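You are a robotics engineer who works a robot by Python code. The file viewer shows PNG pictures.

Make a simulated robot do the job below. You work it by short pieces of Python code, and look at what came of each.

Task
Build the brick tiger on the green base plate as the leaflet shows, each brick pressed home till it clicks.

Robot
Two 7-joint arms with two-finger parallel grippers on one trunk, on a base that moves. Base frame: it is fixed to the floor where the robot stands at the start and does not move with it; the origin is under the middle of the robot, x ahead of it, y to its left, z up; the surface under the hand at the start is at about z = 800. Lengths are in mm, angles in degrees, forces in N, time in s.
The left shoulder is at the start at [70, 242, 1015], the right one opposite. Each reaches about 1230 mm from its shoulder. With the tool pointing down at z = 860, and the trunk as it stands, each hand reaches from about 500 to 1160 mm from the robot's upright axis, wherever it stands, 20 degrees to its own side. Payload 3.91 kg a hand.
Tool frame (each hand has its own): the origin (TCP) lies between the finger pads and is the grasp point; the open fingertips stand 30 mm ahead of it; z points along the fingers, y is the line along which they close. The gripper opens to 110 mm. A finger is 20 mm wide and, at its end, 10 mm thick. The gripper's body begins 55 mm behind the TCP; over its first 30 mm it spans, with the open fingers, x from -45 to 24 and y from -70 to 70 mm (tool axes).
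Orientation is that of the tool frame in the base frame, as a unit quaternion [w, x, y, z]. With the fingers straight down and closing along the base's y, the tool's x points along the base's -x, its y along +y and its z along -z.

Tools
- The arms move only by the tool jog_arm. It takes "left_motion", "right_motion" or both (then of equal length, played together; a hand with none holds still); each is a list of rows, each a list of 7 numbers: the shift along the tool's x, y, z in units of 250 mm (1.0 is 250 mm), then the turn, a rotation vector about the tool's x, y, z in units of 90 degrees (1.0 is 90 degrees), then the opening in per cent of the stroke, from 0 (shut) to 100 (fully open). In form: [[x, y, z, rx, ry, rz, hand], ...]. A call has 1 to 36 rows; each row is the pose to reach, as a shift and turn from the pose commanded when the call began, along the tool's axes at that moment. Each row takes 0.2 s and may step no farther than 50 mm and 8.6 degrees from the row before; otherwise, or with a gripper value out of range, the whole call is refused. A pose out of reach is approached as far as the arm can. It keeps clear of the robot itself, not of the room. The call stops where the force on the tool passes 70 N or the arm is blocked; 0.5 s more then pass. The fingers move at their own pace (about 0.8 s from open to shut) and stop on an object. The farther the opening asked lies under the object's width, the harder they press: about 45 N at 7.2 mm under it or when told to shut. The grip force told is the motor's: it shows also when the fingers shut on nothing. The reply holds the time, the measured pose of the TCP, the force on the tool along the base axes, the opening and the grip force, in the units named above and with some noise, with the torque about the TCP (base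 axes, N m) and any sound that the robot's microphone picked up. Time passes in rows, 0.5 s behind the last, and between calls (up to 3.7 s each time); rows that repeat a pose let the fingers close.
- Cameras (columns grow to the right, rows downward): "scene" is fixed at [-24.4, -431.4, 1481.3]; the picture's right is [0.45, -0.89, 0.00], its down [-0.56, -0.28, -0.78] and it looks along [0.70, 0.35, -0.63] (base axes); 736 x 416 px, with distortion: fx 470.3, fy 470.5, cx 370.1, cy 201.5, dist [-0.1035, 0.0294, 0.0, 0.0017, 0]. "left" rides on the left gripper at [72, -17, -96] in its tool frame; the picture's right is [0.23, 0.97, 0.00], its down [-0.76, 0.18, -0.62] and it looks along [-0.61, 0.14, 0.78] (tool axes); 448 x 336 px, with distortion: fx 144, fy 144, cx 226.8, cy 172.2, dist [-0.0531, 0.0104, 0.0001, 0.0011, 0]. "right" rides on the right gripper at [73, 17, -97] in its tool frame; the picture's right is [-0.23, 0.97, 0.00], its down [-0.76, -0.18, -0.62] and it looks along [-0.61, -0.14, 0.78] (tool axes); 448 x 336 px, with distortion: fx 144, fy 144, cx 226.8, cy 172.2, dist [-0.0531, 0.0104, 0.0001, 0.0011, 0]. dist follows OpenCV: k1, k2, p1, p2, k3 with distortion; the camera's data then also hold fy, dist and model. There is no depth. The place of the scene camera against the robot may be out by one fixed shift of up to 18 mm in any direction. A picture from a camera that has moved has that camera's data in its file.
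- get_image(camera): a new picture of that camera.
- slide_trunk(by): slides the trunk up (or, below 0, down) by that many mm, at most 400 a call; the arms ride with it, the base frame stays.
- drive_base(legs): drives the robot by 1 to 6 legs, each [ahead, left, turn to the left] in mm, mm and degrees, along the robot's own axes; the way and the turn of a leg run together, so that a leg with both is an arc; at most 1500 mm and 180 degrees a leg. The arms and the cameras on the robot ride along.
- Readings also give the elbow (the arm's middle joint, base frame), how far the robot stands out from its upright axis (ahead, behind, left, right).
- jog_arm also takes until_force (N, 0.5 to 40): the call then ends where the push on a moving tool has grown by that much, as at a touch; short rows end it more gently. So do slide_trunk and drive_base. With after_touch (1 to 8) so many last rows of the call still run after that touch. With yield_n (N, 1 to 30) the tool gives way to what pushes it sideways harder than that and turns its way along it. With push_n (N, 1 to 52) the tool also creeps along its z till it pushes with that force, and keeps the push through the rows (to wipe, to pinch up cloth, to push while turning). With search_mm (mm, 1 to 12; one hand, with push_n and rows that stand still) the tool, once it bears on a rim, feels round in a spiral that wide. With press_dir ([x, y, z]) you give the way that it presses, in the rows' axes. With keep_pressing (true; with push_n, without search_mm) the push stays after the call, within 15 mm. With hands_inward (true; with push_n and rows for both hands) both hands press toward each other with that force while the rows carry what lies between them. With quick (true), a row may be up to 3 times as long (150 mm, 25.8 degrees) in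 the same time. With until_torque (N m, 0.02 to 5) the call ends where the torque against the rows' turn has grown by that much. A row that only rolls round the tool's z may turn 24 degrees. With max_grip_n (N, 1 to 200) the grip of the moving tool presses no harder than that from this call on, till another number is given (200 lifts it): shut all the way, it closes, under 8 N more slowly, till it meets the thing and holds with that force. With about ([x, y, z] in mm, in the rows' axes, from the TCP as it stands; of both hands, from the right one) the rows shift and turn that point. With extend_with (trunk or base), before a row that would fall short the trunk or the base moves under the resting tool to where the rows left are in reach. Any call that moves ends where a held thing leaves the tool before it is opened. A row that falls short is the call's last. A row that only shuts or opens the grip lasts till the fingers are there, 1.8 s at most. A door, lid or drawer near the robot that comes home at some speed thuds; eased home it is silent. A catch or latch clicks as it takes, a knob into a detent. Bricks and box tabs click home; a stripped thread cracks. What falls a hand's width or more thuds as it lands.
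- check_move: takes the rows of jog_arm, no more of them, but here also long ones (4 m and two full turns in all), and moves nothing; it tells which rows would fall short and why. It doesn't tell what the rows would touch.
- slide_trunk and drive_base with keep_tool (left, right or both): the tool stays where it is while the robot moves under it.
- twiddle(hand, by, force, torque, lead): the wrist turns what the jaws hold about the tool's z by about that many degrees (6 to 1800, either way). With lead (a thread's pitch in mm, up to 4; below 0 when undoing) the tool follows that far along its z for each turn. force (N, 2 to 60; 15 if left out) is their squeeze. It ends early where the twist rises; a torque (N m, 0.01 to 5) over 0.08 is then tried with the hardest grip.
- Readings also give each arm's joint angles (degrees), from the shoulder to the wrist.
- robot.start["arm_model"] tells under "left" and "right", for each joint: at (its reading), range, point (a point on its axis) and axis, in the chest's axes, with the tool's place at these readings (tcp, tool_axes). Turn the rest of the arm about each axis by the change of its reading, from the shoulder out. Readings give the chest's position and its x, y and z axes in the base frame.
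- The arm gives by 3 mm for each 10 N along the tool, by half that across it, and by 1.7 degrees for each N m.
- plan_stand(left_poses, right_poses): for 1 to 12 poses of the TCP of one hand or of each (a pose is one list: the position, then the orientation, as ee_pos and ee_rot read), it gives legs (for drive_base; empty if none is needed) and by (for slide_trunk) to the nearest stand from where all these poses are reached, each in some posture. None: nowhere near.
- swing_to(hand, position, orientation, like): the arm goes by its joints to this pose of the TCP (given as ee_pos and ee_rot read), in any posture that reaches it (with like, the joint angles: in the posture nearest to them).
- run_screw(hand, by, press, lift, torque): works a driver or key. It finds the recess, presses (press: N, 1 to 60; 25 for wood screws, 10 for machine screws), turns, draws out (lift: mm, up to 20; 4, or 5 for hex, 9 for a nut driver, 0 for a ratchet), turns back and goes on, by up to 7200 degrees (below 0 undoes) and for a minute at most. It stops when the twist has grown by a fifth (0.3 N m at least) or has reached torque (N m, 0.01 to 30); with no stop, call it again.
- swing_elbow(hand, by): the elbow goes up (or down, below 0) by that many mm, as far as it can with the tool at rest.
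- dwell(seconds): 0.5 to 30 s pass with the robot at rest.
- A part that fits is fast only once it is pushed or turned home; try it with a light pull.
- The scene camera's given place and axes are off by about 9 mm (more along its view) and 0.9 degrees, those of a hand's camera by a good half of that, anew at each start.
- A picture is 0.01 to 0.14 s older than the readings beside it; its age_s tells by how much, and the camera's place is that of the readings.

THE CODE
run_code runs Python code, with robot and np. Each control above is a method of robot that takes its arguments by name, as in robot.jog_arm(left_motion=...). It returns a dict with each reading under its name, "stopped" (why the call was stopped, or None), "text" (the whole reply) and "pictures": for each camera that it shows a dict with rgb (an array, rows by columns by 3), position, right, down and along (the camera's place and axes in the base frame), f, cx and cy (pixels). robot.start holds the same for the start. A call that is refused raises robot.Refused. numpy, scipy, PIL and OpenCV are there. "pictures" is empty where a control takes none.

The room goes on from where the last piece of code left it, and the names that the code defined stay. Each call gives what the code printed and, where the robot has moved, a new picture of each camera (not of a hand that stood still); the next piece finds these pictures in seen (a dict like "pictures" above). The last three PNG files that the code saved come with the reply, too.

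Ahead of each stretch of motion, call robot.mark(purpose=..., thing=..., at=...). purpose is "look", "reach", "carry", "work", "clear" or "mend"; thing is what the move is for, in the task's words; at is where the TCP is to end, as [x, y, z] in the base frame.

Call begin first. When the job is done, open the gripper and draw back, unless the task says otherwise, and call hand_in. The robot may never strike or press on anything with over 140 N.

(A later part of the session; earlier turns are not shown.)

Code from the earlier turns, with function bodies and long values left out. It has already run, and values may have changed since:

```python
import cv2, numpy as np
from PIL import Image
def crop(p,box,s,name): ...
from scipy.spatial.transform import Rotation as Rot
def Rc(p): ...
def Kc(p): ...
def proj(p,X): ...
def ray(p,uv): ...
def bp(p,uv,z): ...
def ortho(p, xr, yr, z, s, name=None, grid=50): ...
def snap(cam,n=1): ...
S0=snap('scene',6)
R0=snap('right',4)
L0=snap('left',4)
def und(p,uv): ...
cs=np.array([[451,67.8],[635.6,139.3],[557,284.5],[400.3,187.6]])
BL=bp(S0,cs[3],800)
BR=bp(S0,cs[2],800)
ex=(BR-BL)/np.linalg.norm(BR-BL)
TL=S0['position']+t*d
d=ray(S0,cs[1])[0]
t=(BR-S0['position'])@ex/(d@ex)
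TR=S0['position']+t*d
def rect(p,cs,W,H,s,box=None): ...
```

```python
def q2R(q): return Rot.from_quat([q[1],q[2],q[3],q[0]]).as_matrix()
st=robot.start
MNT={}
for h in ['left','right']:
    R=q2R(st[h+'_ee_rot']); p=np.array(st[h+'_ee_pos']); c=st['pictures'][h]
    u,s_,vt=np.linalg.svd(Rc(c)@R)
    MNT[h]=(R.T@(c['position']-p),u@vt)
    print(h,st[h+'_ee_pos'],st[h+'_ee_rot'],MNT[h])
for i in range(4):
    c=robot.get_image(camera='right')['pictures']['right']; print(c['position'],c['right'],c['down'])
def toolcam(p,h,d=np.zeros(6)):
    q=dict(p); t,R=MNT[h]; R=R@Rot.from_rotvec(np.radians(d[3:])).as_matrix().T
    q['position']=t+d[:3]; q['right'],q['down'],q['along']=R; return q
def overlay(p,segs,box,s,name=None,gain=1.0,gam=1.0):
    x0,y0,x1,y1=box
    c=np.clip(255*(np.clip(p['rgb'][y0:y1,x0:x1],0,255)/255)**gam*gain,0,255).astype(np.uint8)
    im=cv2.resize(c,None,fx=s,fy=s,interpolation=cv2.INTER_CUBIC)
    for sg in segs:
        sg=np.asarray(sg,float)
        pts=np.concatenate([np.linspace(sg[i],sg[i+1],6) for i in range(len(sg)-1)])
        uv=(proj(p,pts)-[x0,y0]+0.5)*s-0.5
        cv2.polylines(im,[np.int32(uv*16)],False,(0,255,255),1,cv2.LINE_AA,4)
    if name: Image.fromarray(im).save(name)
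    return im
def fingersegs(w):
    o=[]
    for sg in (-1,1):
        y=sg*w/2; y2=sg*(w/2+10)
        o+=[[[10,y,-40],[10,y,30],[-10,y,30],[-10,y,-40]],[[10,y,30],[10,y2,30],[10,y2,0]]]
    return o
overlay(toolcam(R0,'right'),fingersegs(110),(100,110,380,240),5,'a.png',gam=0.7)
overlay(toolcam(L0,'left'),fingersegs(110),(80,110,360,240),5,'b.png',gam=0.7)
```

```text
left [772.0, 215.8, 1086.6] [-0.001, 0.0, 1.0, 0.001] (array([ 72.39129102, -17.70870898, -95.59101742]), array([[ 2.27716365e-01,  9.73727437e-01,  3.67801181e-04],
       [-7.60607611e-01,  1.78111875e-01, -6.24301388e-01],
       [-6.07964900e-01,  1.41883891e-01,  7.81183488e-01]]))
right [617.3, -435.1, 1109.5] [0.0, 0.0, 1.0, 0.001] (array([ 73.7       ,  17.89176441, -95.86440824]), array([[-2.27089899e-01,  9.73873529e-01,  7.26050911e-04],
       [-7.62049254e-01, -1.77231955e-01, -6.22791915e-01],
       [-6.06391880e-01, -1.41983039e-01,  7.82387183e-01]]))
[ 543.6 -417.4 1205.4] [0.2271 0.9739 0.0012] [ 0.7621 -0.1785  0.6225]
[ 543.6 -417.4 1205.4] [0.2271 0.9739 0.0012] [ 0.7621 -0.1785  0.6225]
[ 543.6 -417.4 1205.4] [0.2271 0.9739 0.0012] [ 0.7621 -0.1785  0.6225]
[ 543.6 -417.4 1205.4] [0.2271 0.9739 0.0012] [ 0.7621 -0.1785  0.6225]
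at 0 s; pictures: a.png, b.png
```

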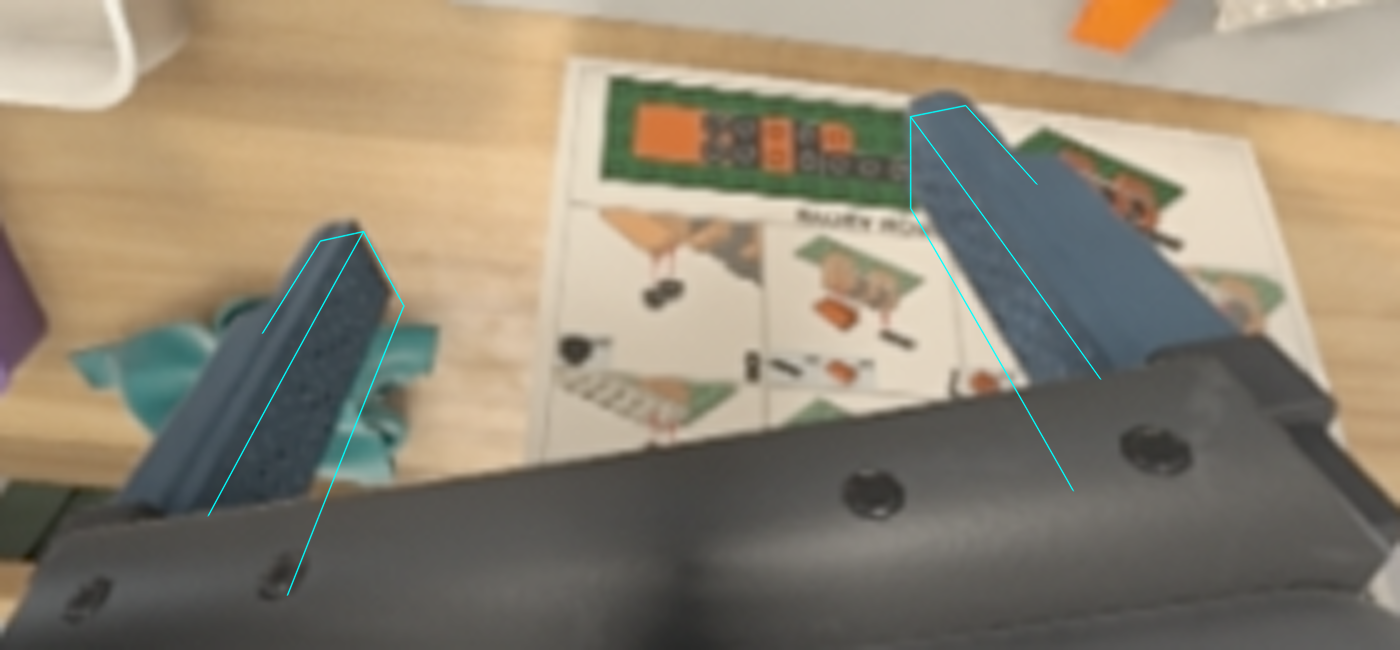

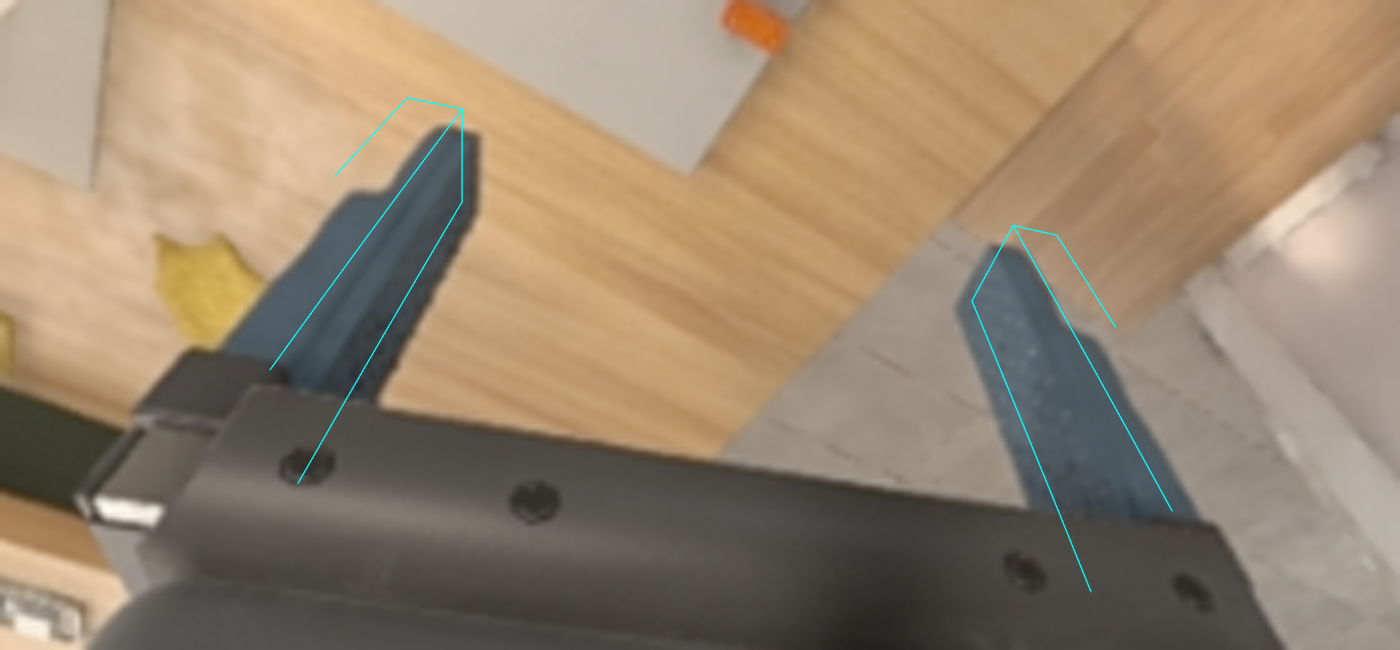

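```python
from scipy.spatial.transform import Slerp
from scipy.ndimage import gaussian_filter1d
RD=np.diag([-1.,1,-1])
def Rz(a): return Rot.from_euler('z',a,degrees=True).as_matrix()
def Ry(psi): return Rz(psi)@RD
def yaw(R): return np.degrees(np.arctan2(-R[1,0]-R[0,1],-R[0,0]+R[1,1]))
last=dict(robot.start)
CMD={h:[np.array(st[h+'_ee_pos']),Ry(0),110.] for h in ['left','right']}
LOG=[]
def meas(h): return np.array(last[h+'_ee_pos']),q2R(last[h+'_ee_rot'])
def mkrows(h,poses):
    p0,R0_,_=CMD[h]
    return [[*map(float,R0_.T@(np.array(p)-p0)/250),*map(float,Rot.from_matrix(R0_.T@R).as_rotvec()/(np.pi/2)),float(np.clip(w/1.1,0,100))] for p,R,w in poses]
def plan(h,wps,v=42,om=7.5,sm=1.0):
    # wps: (pos, yaw or R or None, opening or None[, speed])
    P=[CMD[h][0]];Rs=[CMD[h][1]];W=[CMD[h][2]];T=[0]
    for wp in wps:
        p,a,w=wp[:3]; vv=wp[3] if len(wp)>3 else v
        p=np.array(p,float); R=Rs[-1] if a is None else (Ry(a) if np.isscalar(a) else a)
        ang=np.degrees(Rot.from_matrix(Rs[-1].T@R).magnitude())
        T.append(T[-1]+max(np.linalg.norm(p-P[-1])/vv,ang/om,0.3)); P.append(p);Rs.append(R);W.append(W[-1] if w is None else w)
    P=np.array(P); pad=sm
    t=np.arange(-pad,T[-1]+pad+1e-9,0.02); k=np.hanning(int(2*pad/0.02)+1); k/=k.sum(); n2=len(k)//2
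    f=lambda y: np.convolve(np.r_[[y[0]]*n2,y,[y[-1]]*n2],k,'valid')[:len(t)]
    Ps=np.stack([f(np.interp(t,T,P[:,i])) for i in range(3)],1); ts=np.clip(f(np.clip(t,0,T[-1])),0,T[-1])
    n=int(np.ceil(T[-1]+2*pad)); idx=np.round(np.linspace(0,len(t)-1,n+1)[1:]).astype(int)
    sl=Slerp(T,Rot.from_matrix(Rs))
    out=[(Ps[i],sl(ts[i]).as_matrix(),W[min(max(np.searchsorted(T,ts[i]),1),len(W)-1)]) for i in idx]
    out[-1]=(P[-1],Rs[-1],W[-1]); return out
def show(h,r):
    p,R=meas(h); tl=np.degrees(Rot.from_matrix(R@Ry(yaw(R)).T).as_rotvec())
    print(h,'t',r.get('time_s'),'pos',p,'yaw %.2f'%yaw(R),'tilt',tl[:2].round(2),'err',(p-CMD[h][0]).round(1),'F',r[h+'_force'],'T',r[h+'_torque'],'w',r[h+'_gripper_width'],'g',r[h+'_finger_force'],'stopped',r['stopped'])
    print('   joints',r[h+'_joint angles'],'elbow',r[h+'_elbow'],'chest',r['chest position'],{k:v for k,v in r.items() if k not in robot.start})
def run(h,poses,**kw):
    global last
    for i in range(0,len(poses),36):
        ch=poses[i:i+36]
        r=robot.jog_arm(**{h+'_motion':mkrows(h,ch)},**kw); last={**last,**r}; LOG.append((h,r))
        CMD[h]=[np.array(ch[-1][0],float),ch[-1][1],ch[-1][2]]
        show(h,r)
        if r['stopped'] or 'push_n' in kw:
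            CMD[h][0]=meas(h)[0]
            if r['stopped'] and not kw: CMD[h][1]=meas(h)[1]; raise RuntimeError(r['text'])
            break
    return r
def go(h,wps,v=42,om=7.5,sm=1.0,**kw): return run(h,plan(h,wps,v,om,sm),**kw)
def chk(h,wps):
    r=robot.check_move(**{h+'_motion':mkrows(h,[(p,Ry(a),60) for p,a,*_ in wps])}); print(r['text'])
chk('right',[([468,-444,900],0),([468,-444,835],0),([468,-444,880],0),([597,-350,880],-17.5),([597,-350,842],-17.5),([597,-350,900],-17.5),([350,-400,900],0),([350,-400,835],0)])
chk('right',[([468,-444,900],90),([468,-444,835],90),([468,-444,880],90),([597,-350,880],72.5),([597,-350,842],72.5),([597,-350,900],72.5),([350,-400,900],70),([350,-400,835],70),([720,-82,900],90),([720,-82,832],90),([710,-185,835],150),([722,148,835],90),([806,232,835],-15)])
chk('left',[([722,148,900],-90),([722,148,835],-90),([597,-350,870],-107.5),([806,232,835],-15)])
```

```text
right hand would fall short: row 7, 8 (row 7: joint 4 at its end (1 is at the shoulder); short by 84.0 mm and 6.0 degrees; the last pose is in reach with the trunk moved by -250.0 mm; with extend_with the robot looks for a place from which the rows are in reach)
right hand would fall short: row 7, 8, 9, 10, 12, 13 (row 7: joint 4 at its end (1 is at the shoulder); short by 85.0 mm and 0.0 degrees; another posture of the arm reaches the last pose; with extend_with the robot looks for a place from which the rows are in reach)
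left hand would fall short: row 3 (row 3: the arm would meet the other arm; short by 19.0 mm and 1.0 degrees; another posture of the arm reaches the last pose; with extend_with the robot looks for a place from which the rows are in reach)
at 0 s; pictures: scene
```

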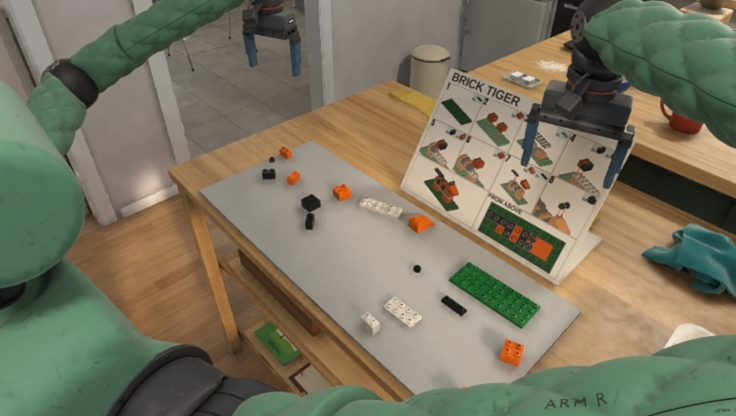

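```python
def pq(p,a):
    q=Rot.from_matrix(Ry(a)).as_quat(); return [*map(float,p),q[3],q[0],q[1],q[2]]
rp=[([468,-444,835],0),([597,-350,842],72.5),([350,-400,900],0),([350,-400,835],0),([720,-82,832],90),([710,-185,835],150),([722,12,835],55),([580,-410,930],72.5)]
lp=[([722,148,835],-90),([597,-350,870],-107.5),([806,232,835],-15),([598,28,835],-70),([705,213,835],28)]
print(robot.plan_stand(right_poses=[pq(*a) for a in rp])['text'])
print(robot.plan_stand(right_poses=[pq(*a) for a in rp],left_poses=[pq(*a) for a in lp])['text'])
chk('right',[([597,-350,900],72.5),([720,-82,900],90),([720,-82,832],90)])
chk('right',[([597,-350,900],72.5),([710,-185,835],150)])
chk('right',[([597,-350,900],72.5),([722,12,835],55)])
chk('right',[([597,-350,900],72.5),([598,28,835],110)])
chk('right',[([597,-350,900],72.5),([722,148,835],90)])
crop(S0,(420,350,520,416),10,'a.png')
```

```text
legs: [[-75.0, 75.0, 0.0]]
by: 0.0
legs: [[0.0, 75.0, 0.0], [0.0, 0.0, -15.0]]
by: 0.0
right hand would fall short: row 3 (row 3: joint 1, 2 at its end (1 is at the shoulder); short by 18.0 mm and 0.0 degrees; another posture of the arm reaches the last pose; with extend_with the robot looks for a place from which the rows are in reach)
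every row is in reach
right hand would fall short: row 2 (row 2: joint 1, 2 at its end (1 is at the shoulder); short by 89.0 mm and 4.0 degrees; another posture of the arm reaches the last pose; with extend_with the robot looks for a place from which the rows are in reach)
right hand would fall short: row 2 (row 2: joint 1, 2 at its end (1 is at the shoulder); short by 73.0 mm and 7.0 degrees; another posture of the arm reaches the last pose; with extend_with the robot looks for a place from which the rows are in reach)
right hand would fall short: row 2 (row 2: joint 1, 2 at its end (1 is at the shoulder); short by 214.0 mm and 7.0 degrees; another posture of the arm reaches the last pose; with extend_with the robot looks for a place from which the rows are in reach)
at 0 s; pictures: scene, a.png
```

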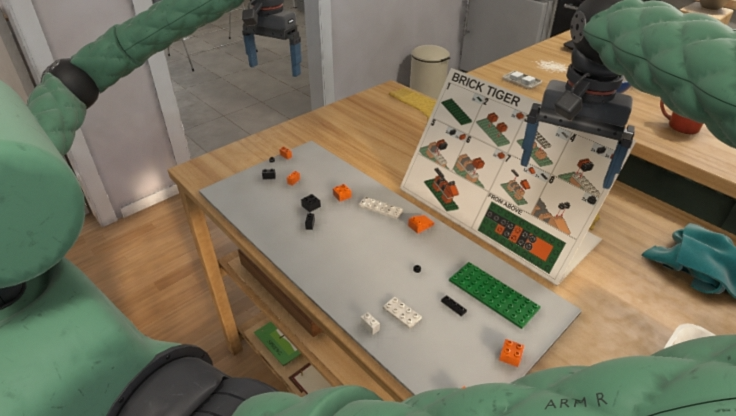

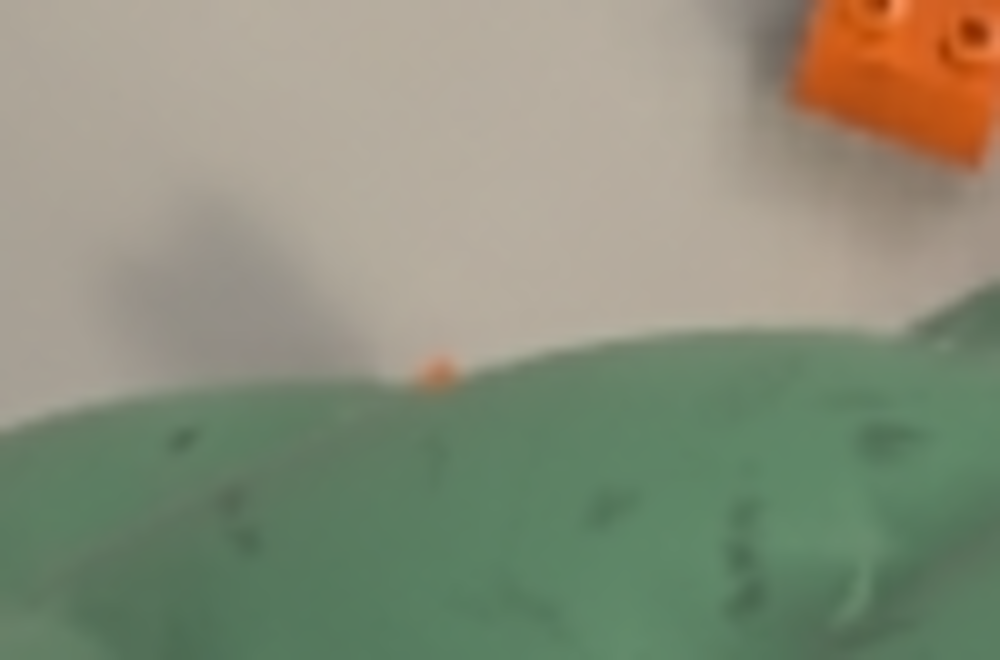

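```python
from scipy.optimize import least_squares
AM=robot.start['arm_model']
def rv(v):
    return cv2.Rodrigues(np.asarray(v,float))[0]
def fk(h,q,ch=None):
    m=AM[h]; R=np.eye(3); t=np.zeros(3); pts=[]
    for i in range(7):
        p=np.array(m['point'][i]); a=np.array(m['axis'][i]); pts.append(R@p+t)
        Ri=rv(a/np.linalg.norm(a)*np.radians(q[i]-m['at'][i])); t=R@(p-Ri@p)+t; R=R@Ri
    cp,cR=ch if ch else (np.array(last['chest position']),np.array(last['chest axes']).T)
    return cR@(R@m['tcp']+t)+cp, cR@R@np.array(m['tool_axes']).T, np.array(pts)@cR.T+cp
def ik(h,p,a,q0,ch=None,mg=3,wq=0.01):
    rg=np.array(AM[h]['range']); Rt=Ry(a); q0=np.clip(q0,rg[:,0]+mg+.1,rg[:,1]-mg-.1)
    def f(q):
        P_,R_,_=fk(h,q,ch); return np.r_[P_-p,200*Rot.from_matrix(R_@Rt.T).as_rotvec(),wq*(q-q0)]
    s=least_squares(f,q0,bounds=(rg[:,0]+mg,rg[:,1]-mg),max_nfev=60); return s.x,np.linalg.norm(s.fun[:6])
print(fk('right',st['right_joint angles']))
rng=np.random.default_rng(0)
for p,a in [([597,-350,850],72.5),([720,-82,832],90)]:
    sol=[]
    for i in range(40):
        rg=np.array(AM['right']['range']); q,e=ik('right',p,a,rng.uniform(rg[:,0],rg[:,1]))
        if e<1: sol.append((fk('right',q)[2][3].round(),q.round()))
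    print(p)
    for s_ in sorted(sol,key=lambda s:s[0][2]): print(*s_)
```

```text
(array([ 608.14048808, -433.61411629, 1115.75605943]), array([[-1.00003208e+00, -1.12045604e-03,  7.72000481e-03],
       [-1.08672191e-03,  1.00000137e+00, -2.32800308e-04],
       [-7.71942100e-03, -2.44421461e-04, -1.00003463e+00]]), array([[  70.51162   , -156.20168   , 1015.00308   ],
       [  70.51245   , -242.8018    , 1014.99916   ],
       [  88.96620118, -374.39685801, 1108.08195038],
       [ 167.66354001, -672.75160991, 1330.45697365],
       [ 320.18109724, -612.8516593 , 1337.277494  ],
       [ 606.71302772, -433.5737124 , 1305.68130157],
       [ 607.15759183, -433.59849326, 1250.67371524]]))
[597, -350, 850]
[ 299. -708.  857.] [ 49.  62. -38. 126. -97. 112. 162.]
[ 299. -708.  857.] [  49.   62.  -38.  126.   83. -112.  -18.]
[ 299. -708.  857.] [  49.   62.  -38.  126.   83. -112.  -18.]
[ 299. -708.  857.] [  49.   62.  -38.  126.   83. -112.  -18.]
[ 299. -708.  857.] [ 49.  62. -38. 126. -97. 112. 162.]
[ 291. -731.  934.] [  65.   68.  -58.  126.   88. -102.  -17.]
[ 287. -738.  978.] [ 77.  70. -72. 126. -90.  97. 163.]
[ 286. -740. 1002.] [ 85.  70. -81. 126.  91. -94. -17.]
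[ 283. -740. 1057.] [ 103.   70. -102.  126.  -86.   88.  163.]
[ 282. -722. 1155.] [-51. 115.  47. 126. -81.  76. 162.]
[ 282. -720. 1160.] [-50. 115.  46. 126.  99. -75. -19.]
[ 282. -717. 1169.] [-48. 116.  44. 126. -80.  74. 161.]
[ 284. -703. 1206.] [ 138.   61. -144.  126.  -78.   70.  160.]
[ 284. -703. 1206.] [ 138.   61. -144.  126.  -78.   70.  160.]
[ 285. -693. 1229.] [-39. 122.  32. 126. -76.  67. 160.]
[ 288. -662. 1280.] [-34. 128.  23. 126. -72.  60. 157.]
[ 305. -556. 1390.] [-27. 144.   8. 126. -58.  43. 148.]
[720, -82, 832]
[ 515. -502.  843.] [  67.   32.  -60.  108.   76. -112.  -22.]
[ 515. -502.  843.] [  67.   32.  -60.  108. -104.  112.  158.]
[ 515. -502.  844.] [  67.   32.  -60.  108.   76. -112.  -22.]
[ 515. -502.  844.] [  67.   32.  -60.  108.   76. -112.  -22.]
[ 515. -502.  844.] [  67.   32.  -60.  108.   76. -112.  -22.]
[ 518. -516.  876.] [  71.   34.  -65.  108. -101.  108.  159.]
[ 521. -532.  932.] [ 78.  36. -75. 108. -96. 101. 160.]
[ 523. -540.  984.] [ 86.  37. -84. 108. -92.  95. 161.]
[ 522. -542. 1028.] [ 92.  37. -91. 108. -89.  89. 161.]
[ 522. -541. 1052.] [ 95.  37. -96. 108. -87.  86. 161.]
[ 517. -526. 1132.] [ 106.   35. -110.  108.  100.  -77.  -20.]
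[ 506. -485. 1229.] [ 119.   30. -126.  108.  109.  -64.  -24.]
[ 504. -478. 1239.] [ 120.   29. -128.  108.  -70.   63.  156.]
[ 482. -391. 1335.] [ 131.   18. -144.  108.  -54.   49.  147.]
at 0 s; pictures: none, as the robot has not moved
```

```python
ch=(np.array(last['chest position'])+[-135,0,0],np.array(last['chest axes']).T)
for h,L in [('right',[([468,-444,900],0),([468,-444,835],0),([597,-350,842],72.5),([351,-398,900],0),([351,-398,835],0),([525,-325,832],72),([580,-228,832],72),([710,-185,835],150)]),
            ('left',[([720,-82,832],-90),([588,-380,860],-107.5),([722,148,835],-90),([598,28,835],-70),([806,232,835],-15),([705,213,835],-152),([575,-415,880],-107.5),([710,-185,835],-30)])]:
    q=np.array(st[h+'_joint angles'])
    for p,a in L:
        q,e=ik(h,p,a,q,ch); print(h,p,a,q.round(),round(e,1),fk(h,q,ch)[2][3].round())
ortho(R0,(100,1000),(-1100,-200),800,1.1,'a.png',100)
```

```text
right [468, -444, 900] 0 [-23. 120.  16. 121. 110. -68.  38.] 0.0 [  77. -705. 1261.]
right [468, -444, 835] 0 [-29. 120.  15. 122. 105. -63.  40.] 0.0 [ 102. -705. 1245.]
right [597, -350, 842] 72.5 [-48. 132.  35. 108. 111. -63. -30.] 0.0 [ 240. -628. 1245.]
right [351, -398, 900] 0 [ -7. 129.  -0. 137. 113. -57.  43.] 0.0 [  14. -662. 1349.]
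right [351, -398, 835] 0 [-15. 129.  -1. 138. 105. -51.  48.] 0.0 [  59. -665. 1331.]
right [525, -325, 832] 72 [-40. 136.  25. 119. 112. -55. -24.] 0.0 [ 218. -609. 1297.]
right [580, -228, 832] 72 [-49. 144.  36. 112. 115. -56. -20.] 0.0 [ 296. -543. 1287.]
right [710, -185, 835] 150 [ -63.  144.   52.   96.  111.  -64. -101.] 24.1 [ 351. -537. 1201.]
left [720, -82, 832] -90 [ 85.  15. -82.  79.  84. -96. -26.] 0.0 [466. 347. 974.]
left [588, -380, 860] -107.5 [ 87. -11. -82.  68.  85. -97. -28.] 0.0 [458. 101. 996.]
left [722, 148, 835] -90 [ 84.  35. -80.  89.  85. -96. -37.] 0.0 [396. 525. 973.]
left [598, 28, 835] -70 [ 83.  31. -80. 104.  86. -98.   3.] 0.0 [415. 490. 961.]
left [806, 232, 835] -15 [ 84.  35. -79.  75.  83. -96.  25.] 0.0 [399. 520. 973.]
left [705, 213, 835] -152 [  84.   42.  -81.   93.   86.  -96. -101.] 0.0 [362. 575. 978.]
left [575, -415, 880] -107.5 [ 89. -15. -81.  65.  85. -98. -28.] 0.0 [ 448.   65. 1008.]
left [710, -185, 835] -30 [ 84.   5. -79.  72.  81. -98.  36.] 0.0 [475. 252. 962.]
at 0 s; pictures: a.png
```

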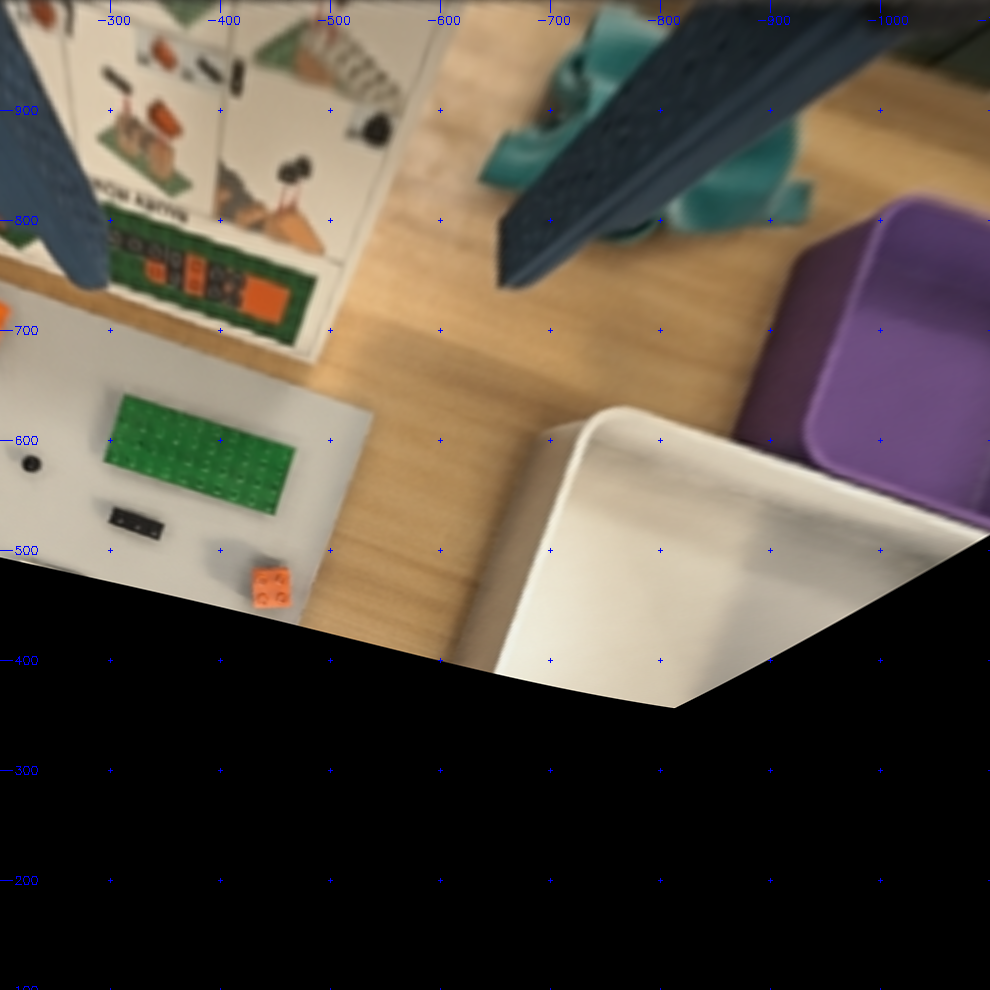

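```python
robot.mark(purpose='reach',thing='orange 2x2 brick (first leg)',at=[468,-444,835])
r=robot.drive_base(legs=[[-90,10,-8]]); last={**last,**r}; print(r['text'])
for h in CMD: CMD[h][0],CMD[h][1]=meas(h)
S1=snap('scene',4);R1=snap('right',4);L1=snap('left',4)
print({k:v for k,v in S1.items() if k!='rgb'})
ortho(S1,(300,850),(-600,300),800,1.6,'a.png')
ortho(R1,(300,850),(-600,300),800,1.6,'b.png')
ortho(L1,(300,850),(-600,300),800,1.6,'c.png')
```

```text
time_s: 1.7
left_ee_pos: [705.1, 122.0, 1085.6]
left_ee_rot: [-0.002, 0.071, 0.997, 0.001]
left_force: [-0.1, -0.3, 0.2]
left_torque: [-0.02, 0.02, -0.02]
left_gripper_width: 110.1
left_finger_force: 0.1
left_joint angles: [94.6, 41.9, -66.8, 97.3, 97.1, -115.4, 57.8]
left_elbow: [478.3, 520.8, 1062.7]
right_ee_pos: [459.2, -501.2, 1108.3]
right_ee_rot: [-0.001, 0.071, 0.997, 0.002]
right_force: [0.0, 0.4, 0.1]
right_torque: [-0.01, 0.03, 0.0]
right_gripper_width: 109.9
right_finger_force: 0.0
right_joint angles: [-11.4, 125.9, 23.5, 112.5, 125.7, -84.2, 31.9]
right_elbow: [-17.4, -673.1, 1329.8]
trunk travel left (down, up): [-460.0, 480.0]
robot x, y, heading: [-90.2, 21.6, -8.2]
stands out: [838.0, 270.0, 673.0, 774.0]
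chest position: [-81.6, 13.8, 1014.8]
chest axes: [[0.99, -0.1406, -0.0082], [0.1406, 0.9901, 0.001], [0.008, -0.0022, 1.0]]
{'position': array([ -24.4, -431.4, 1481.3]), 'right': array([ 0.4512, -0.8924,  0.    ]), 'down': array([-0.5597, -0.283 , -0.7789]), 'along': array([ 0.6951,  0.3514, -0.6272]), 'f': 470.3, 'cx': 370.1, 'cy': 201.5, 'fy': 470.5, 'dist': array([-0.1035,  0.0294,  0.    ,  0.0017,  0.    ]), 'model': 'radial', 'age_s': 0.043, 'r': {'stopped': None, 'text': 'taken', 'taken': ''}}
at 2 s; pictures: scene, right, left, a.png, b.png, c.png
```

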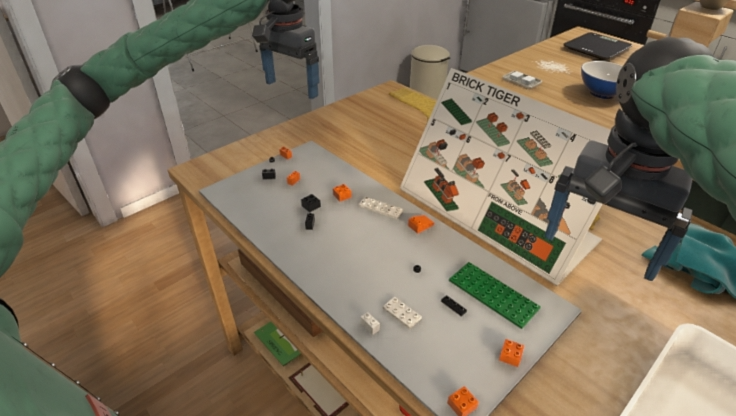

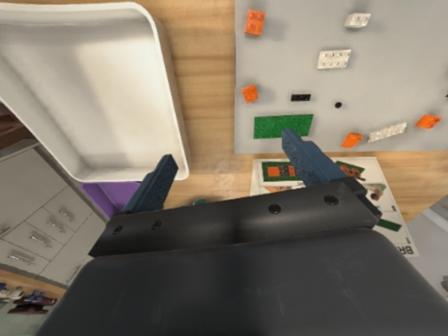

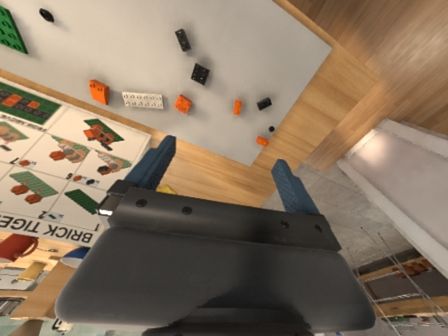

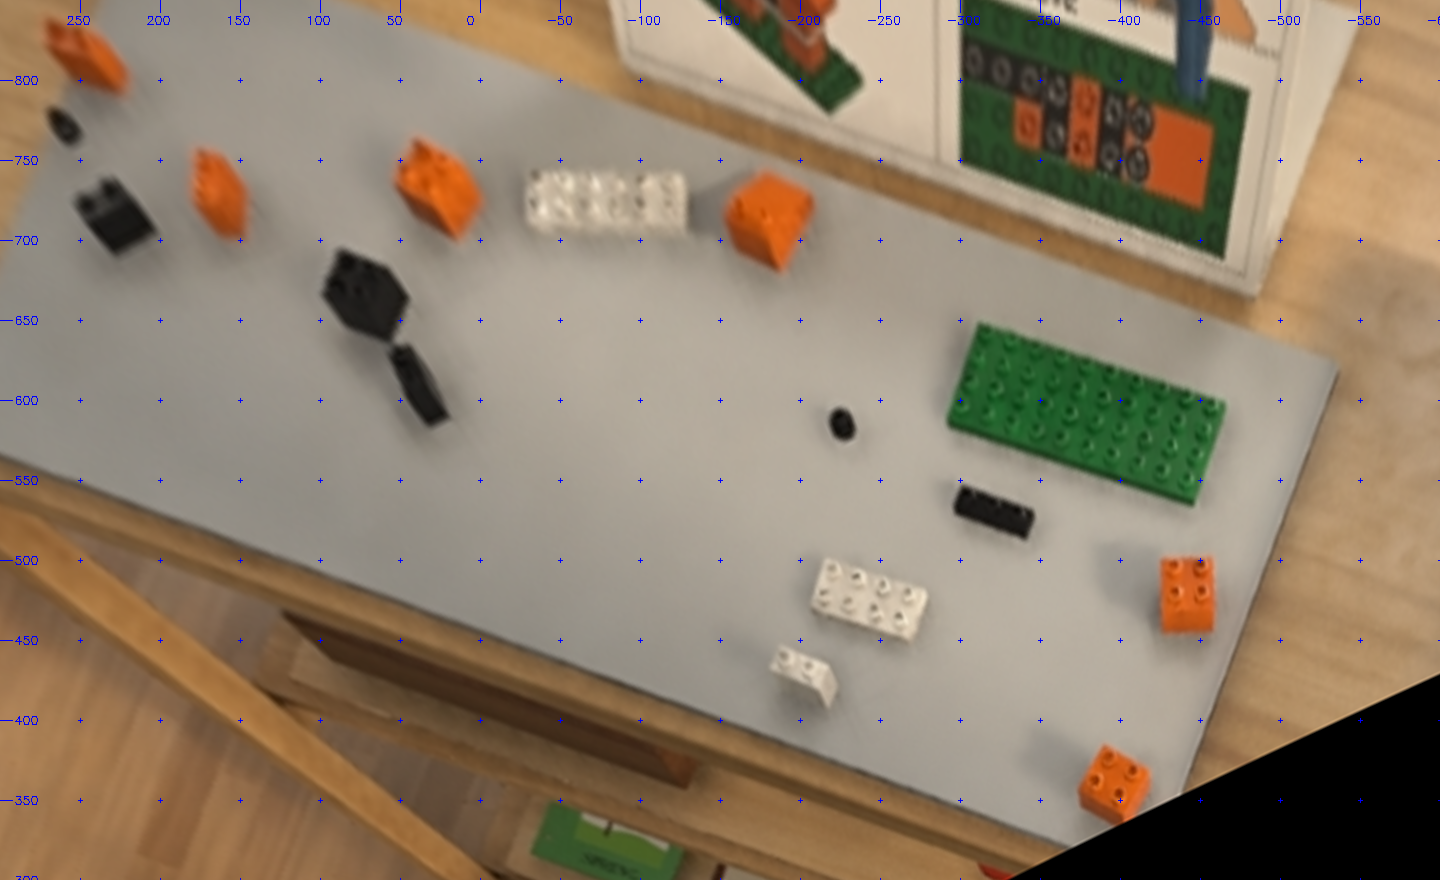

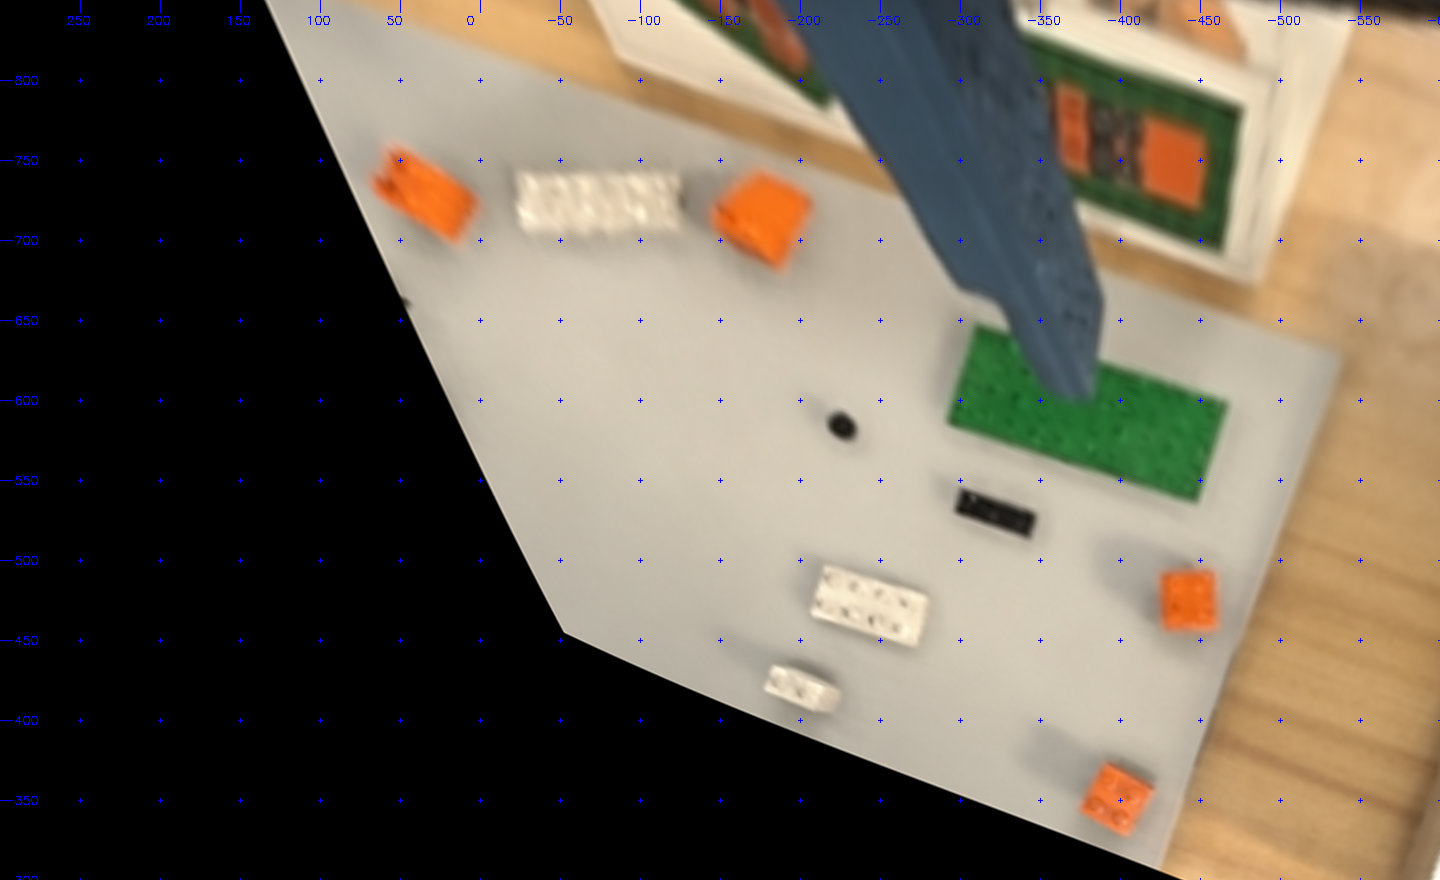

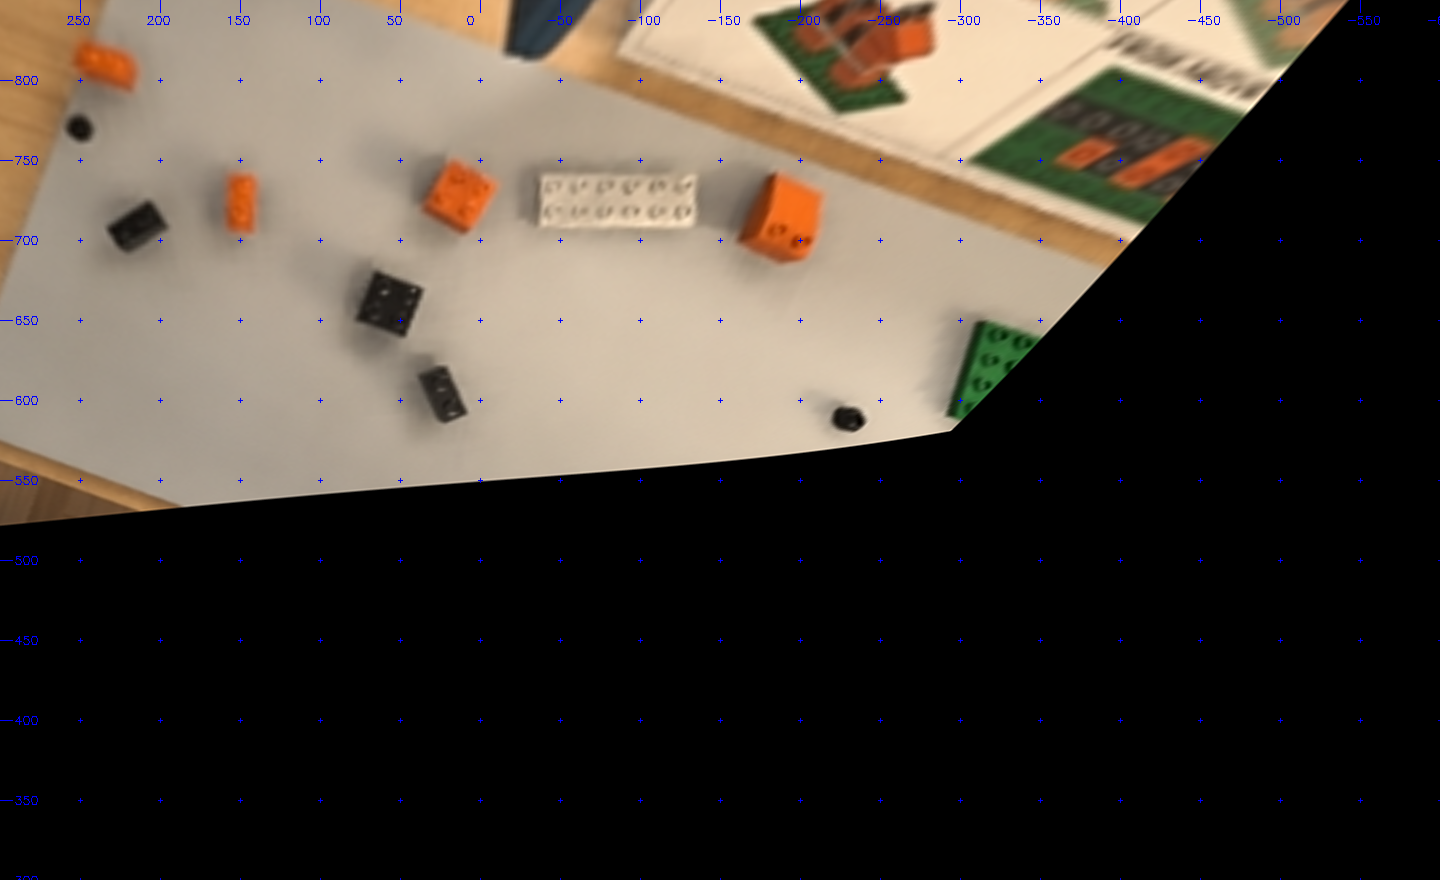

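```python
Image.fromarray(rect(S1,cs,420,300,6,(200,25,420,215))).save('a.png')
PIT=16.;BH=19.2;PH=6.4;SR=4.8;SH=3.4
def part(nx,ny,H,kind='box'):
    a=nx*PIT/2-.1;b=ny*PIT/2-.1
    studs=[((i-(nx-1)/2)*PIT,(j-(ny-1)/2)*PIT) for i in range(nx) for j in range(ny)]
    pl=[((1,0,0),a),((-1,0,0),a),((0,1,0),b),((0,-1,0),b),((0,0,1),H),((0,0,-1),0)]
    ed=[[[-a,-b,z],[a,-b,z],[a,b,z],[-a,b,z],[-a,-b,z]] for z in (0,H)]+[[[x,y,0],[x,y,H]] for x in(-a,a) for y in(-b,b)]
    cir=lambda x,y,z,r:[[x+r*np.cos(t),y+r*np.sin(t),z] for t in np.linspace(0,2*np.pi,13)]
    if kind=='slope':
        studs=studs[:ny]; lip=3.4; x0=-a+PIT; n=np.array([H-lip,0,a-x0]); n/=np.linalg.norm(n); pl.append((tuple(n),n@[x0,0,H]))
        prof=[(-a,0),(a,0),(a,lip),(x0,H),(-a,H),(-a,0)]
        ed=[[[x,y,z] for x,z in prof] for y in(-b,b)]+[[[x,-b,z],[x,b,z]] for x,z in prof]
    if kind=='round': pl=None; ed=[cir(0,0,0,a),cir(0,0,H,a)]
    ed+=[cir(x,y,H+SH,SR) for x,y in studs]
    return dict(a=a,b=b,H=H,studs=np.array(studs),pl=pl,ed=ed,nx=nx,ny=ny)
M=dict(base=part(10,4,PH),b22=part(2,2,BH),b12=part(1,2,BH),p62=part(6,2,PH),p42=part(4,2,PH),p31=part(3,1,PH),rnd=part(1,1,PH,'round'),slope=part(3,2,BH,'slope'))
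def segs(m,t,R): return [np.array(e)@R.T+t for e in M[m]['ed']]
OB=dict(base=['base',590,-379,-107.5],A=['b22',472,-443,0],B=['b22',352,-398,-30],C=['b22',724,13,-35],W=['p62',723,-82,-90],o1=['b12',722,148,-90],k1=['b12',602,24,-68],o2=['b12',806,233,-15],k2=['b12',708,214,29],
 S=['slope',713,-184,-27],T=['p31',529,-321,-109],e1=['rnd',584,-227,0],e2=['rnd',769,251,0],x1=['b22',660,57,-18],x2=['p42',473,-244,-105],x3=['b12',421,-206,-20])
OB={k:[v[0],np.array([v[1],v[2],800.]),Rz(v[3])] for k,v in OB.items()}
def allsegs(ob=None): return [s for v in (ob or OB).values() for s in segs(*v)]
overlay(S1,allsegs(),(250,135,560,416),4,'b.png')
```

```text
at 2 s; pictures: a.png, b.png
```

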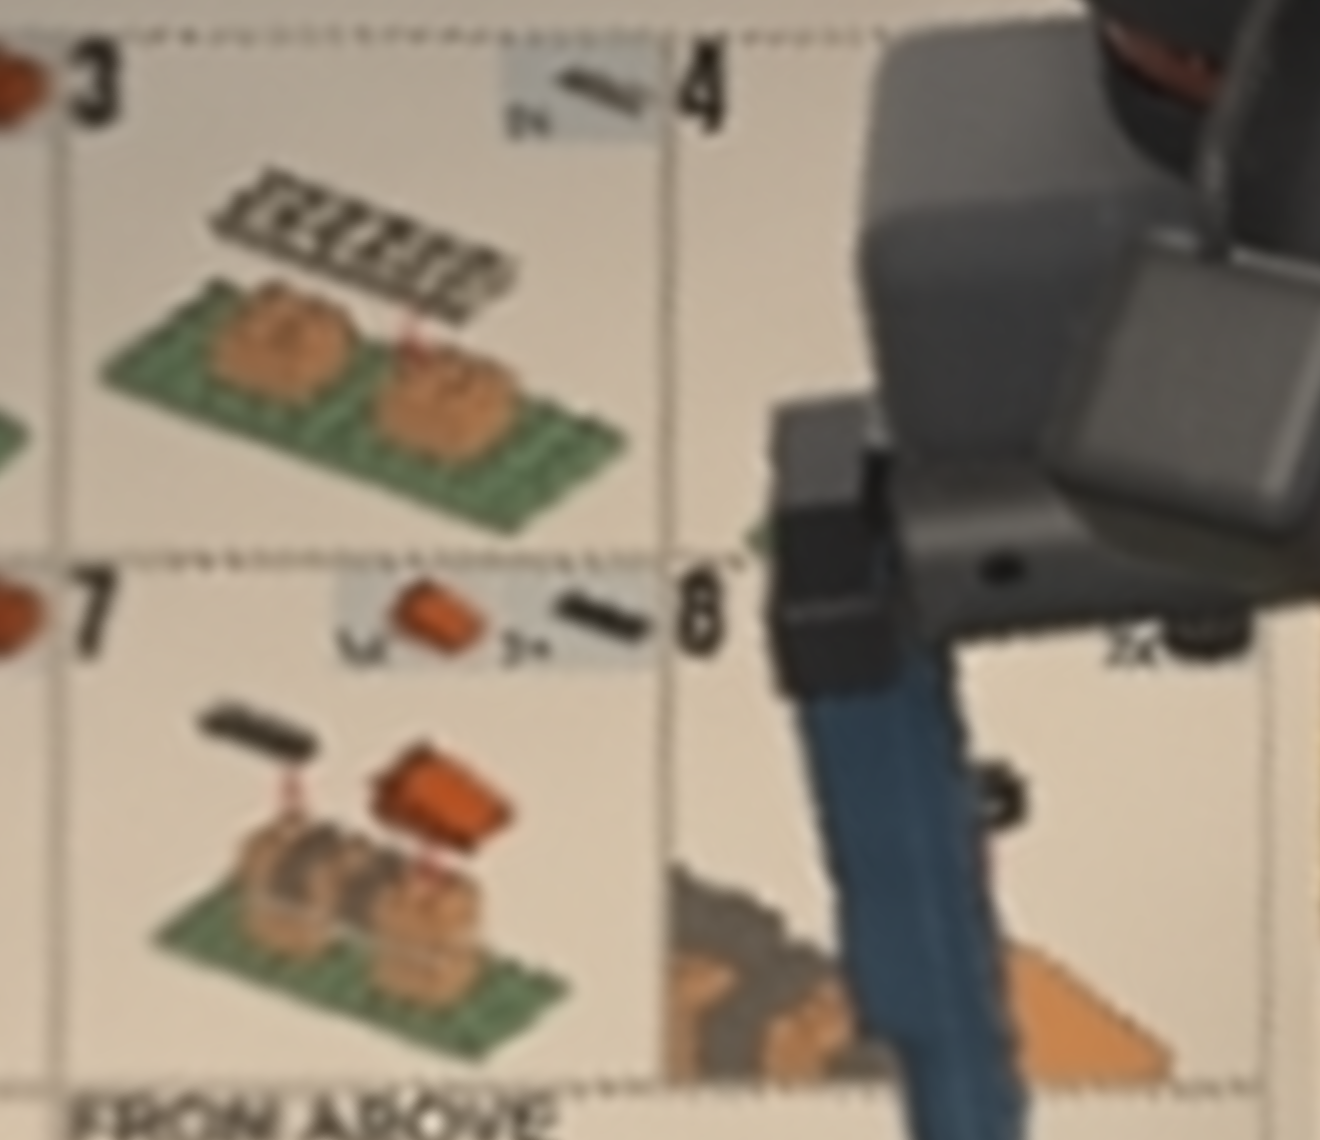

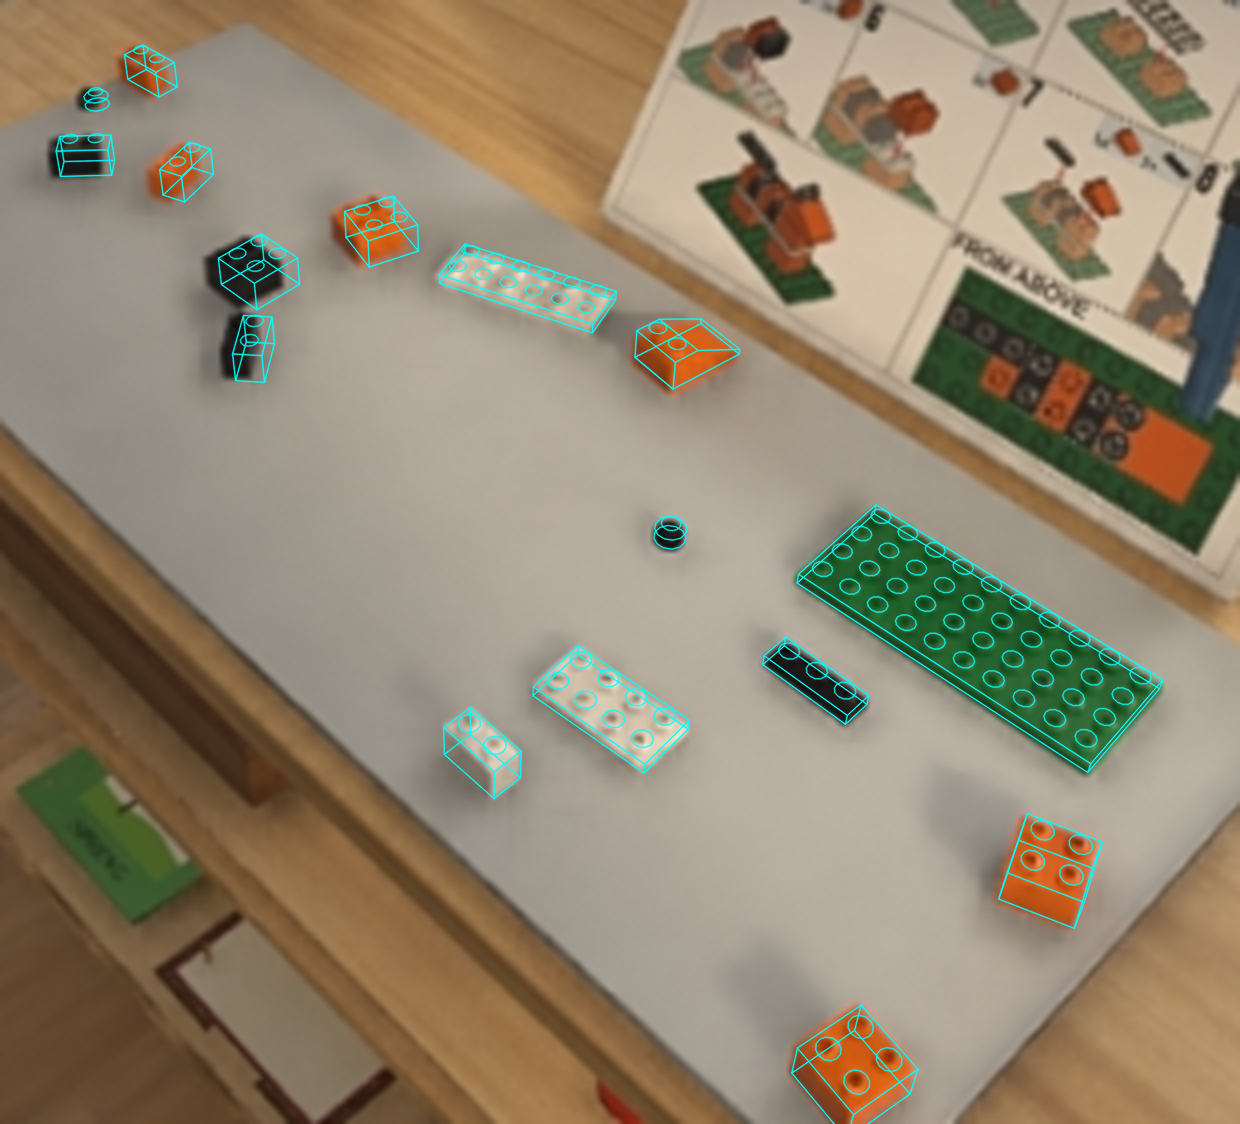

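```python
robot.mark(purpose='reach',thing='orange 2x2 brick (first leg)',at=[472,-443,836])
go('right',[([472,-443,940],0,56),([472,-443,880],0,56,30)])
R2=snap('right',4); R2['rd']=dict(last)
overlay(R2,allsegs(),(130,0,448,220),4,'a.png',gam=0.8)
```

```text
right t 4.7 pos [ 472.  -443.4  881. ] yaw 0.11 tilt [ 0.   -0.11] err [ 0.  -0.4  1. ] F [0.3, 0.5, 0.6] T [0.01, -0.02, 0.01] w 56.2 g 0.0 stopped None
   joints [-28.9, 127.3, 21.2, 123.4, 111.6, -62.4, 36.3] elbow [77.5, -678.7, 1293.9] chest [-80.7, 14.3, 1014.2] {"right joints allow a turn about the tool's z of": [150.0, -210.0]}
at 5 s; pictures: scene, right, a.png
```

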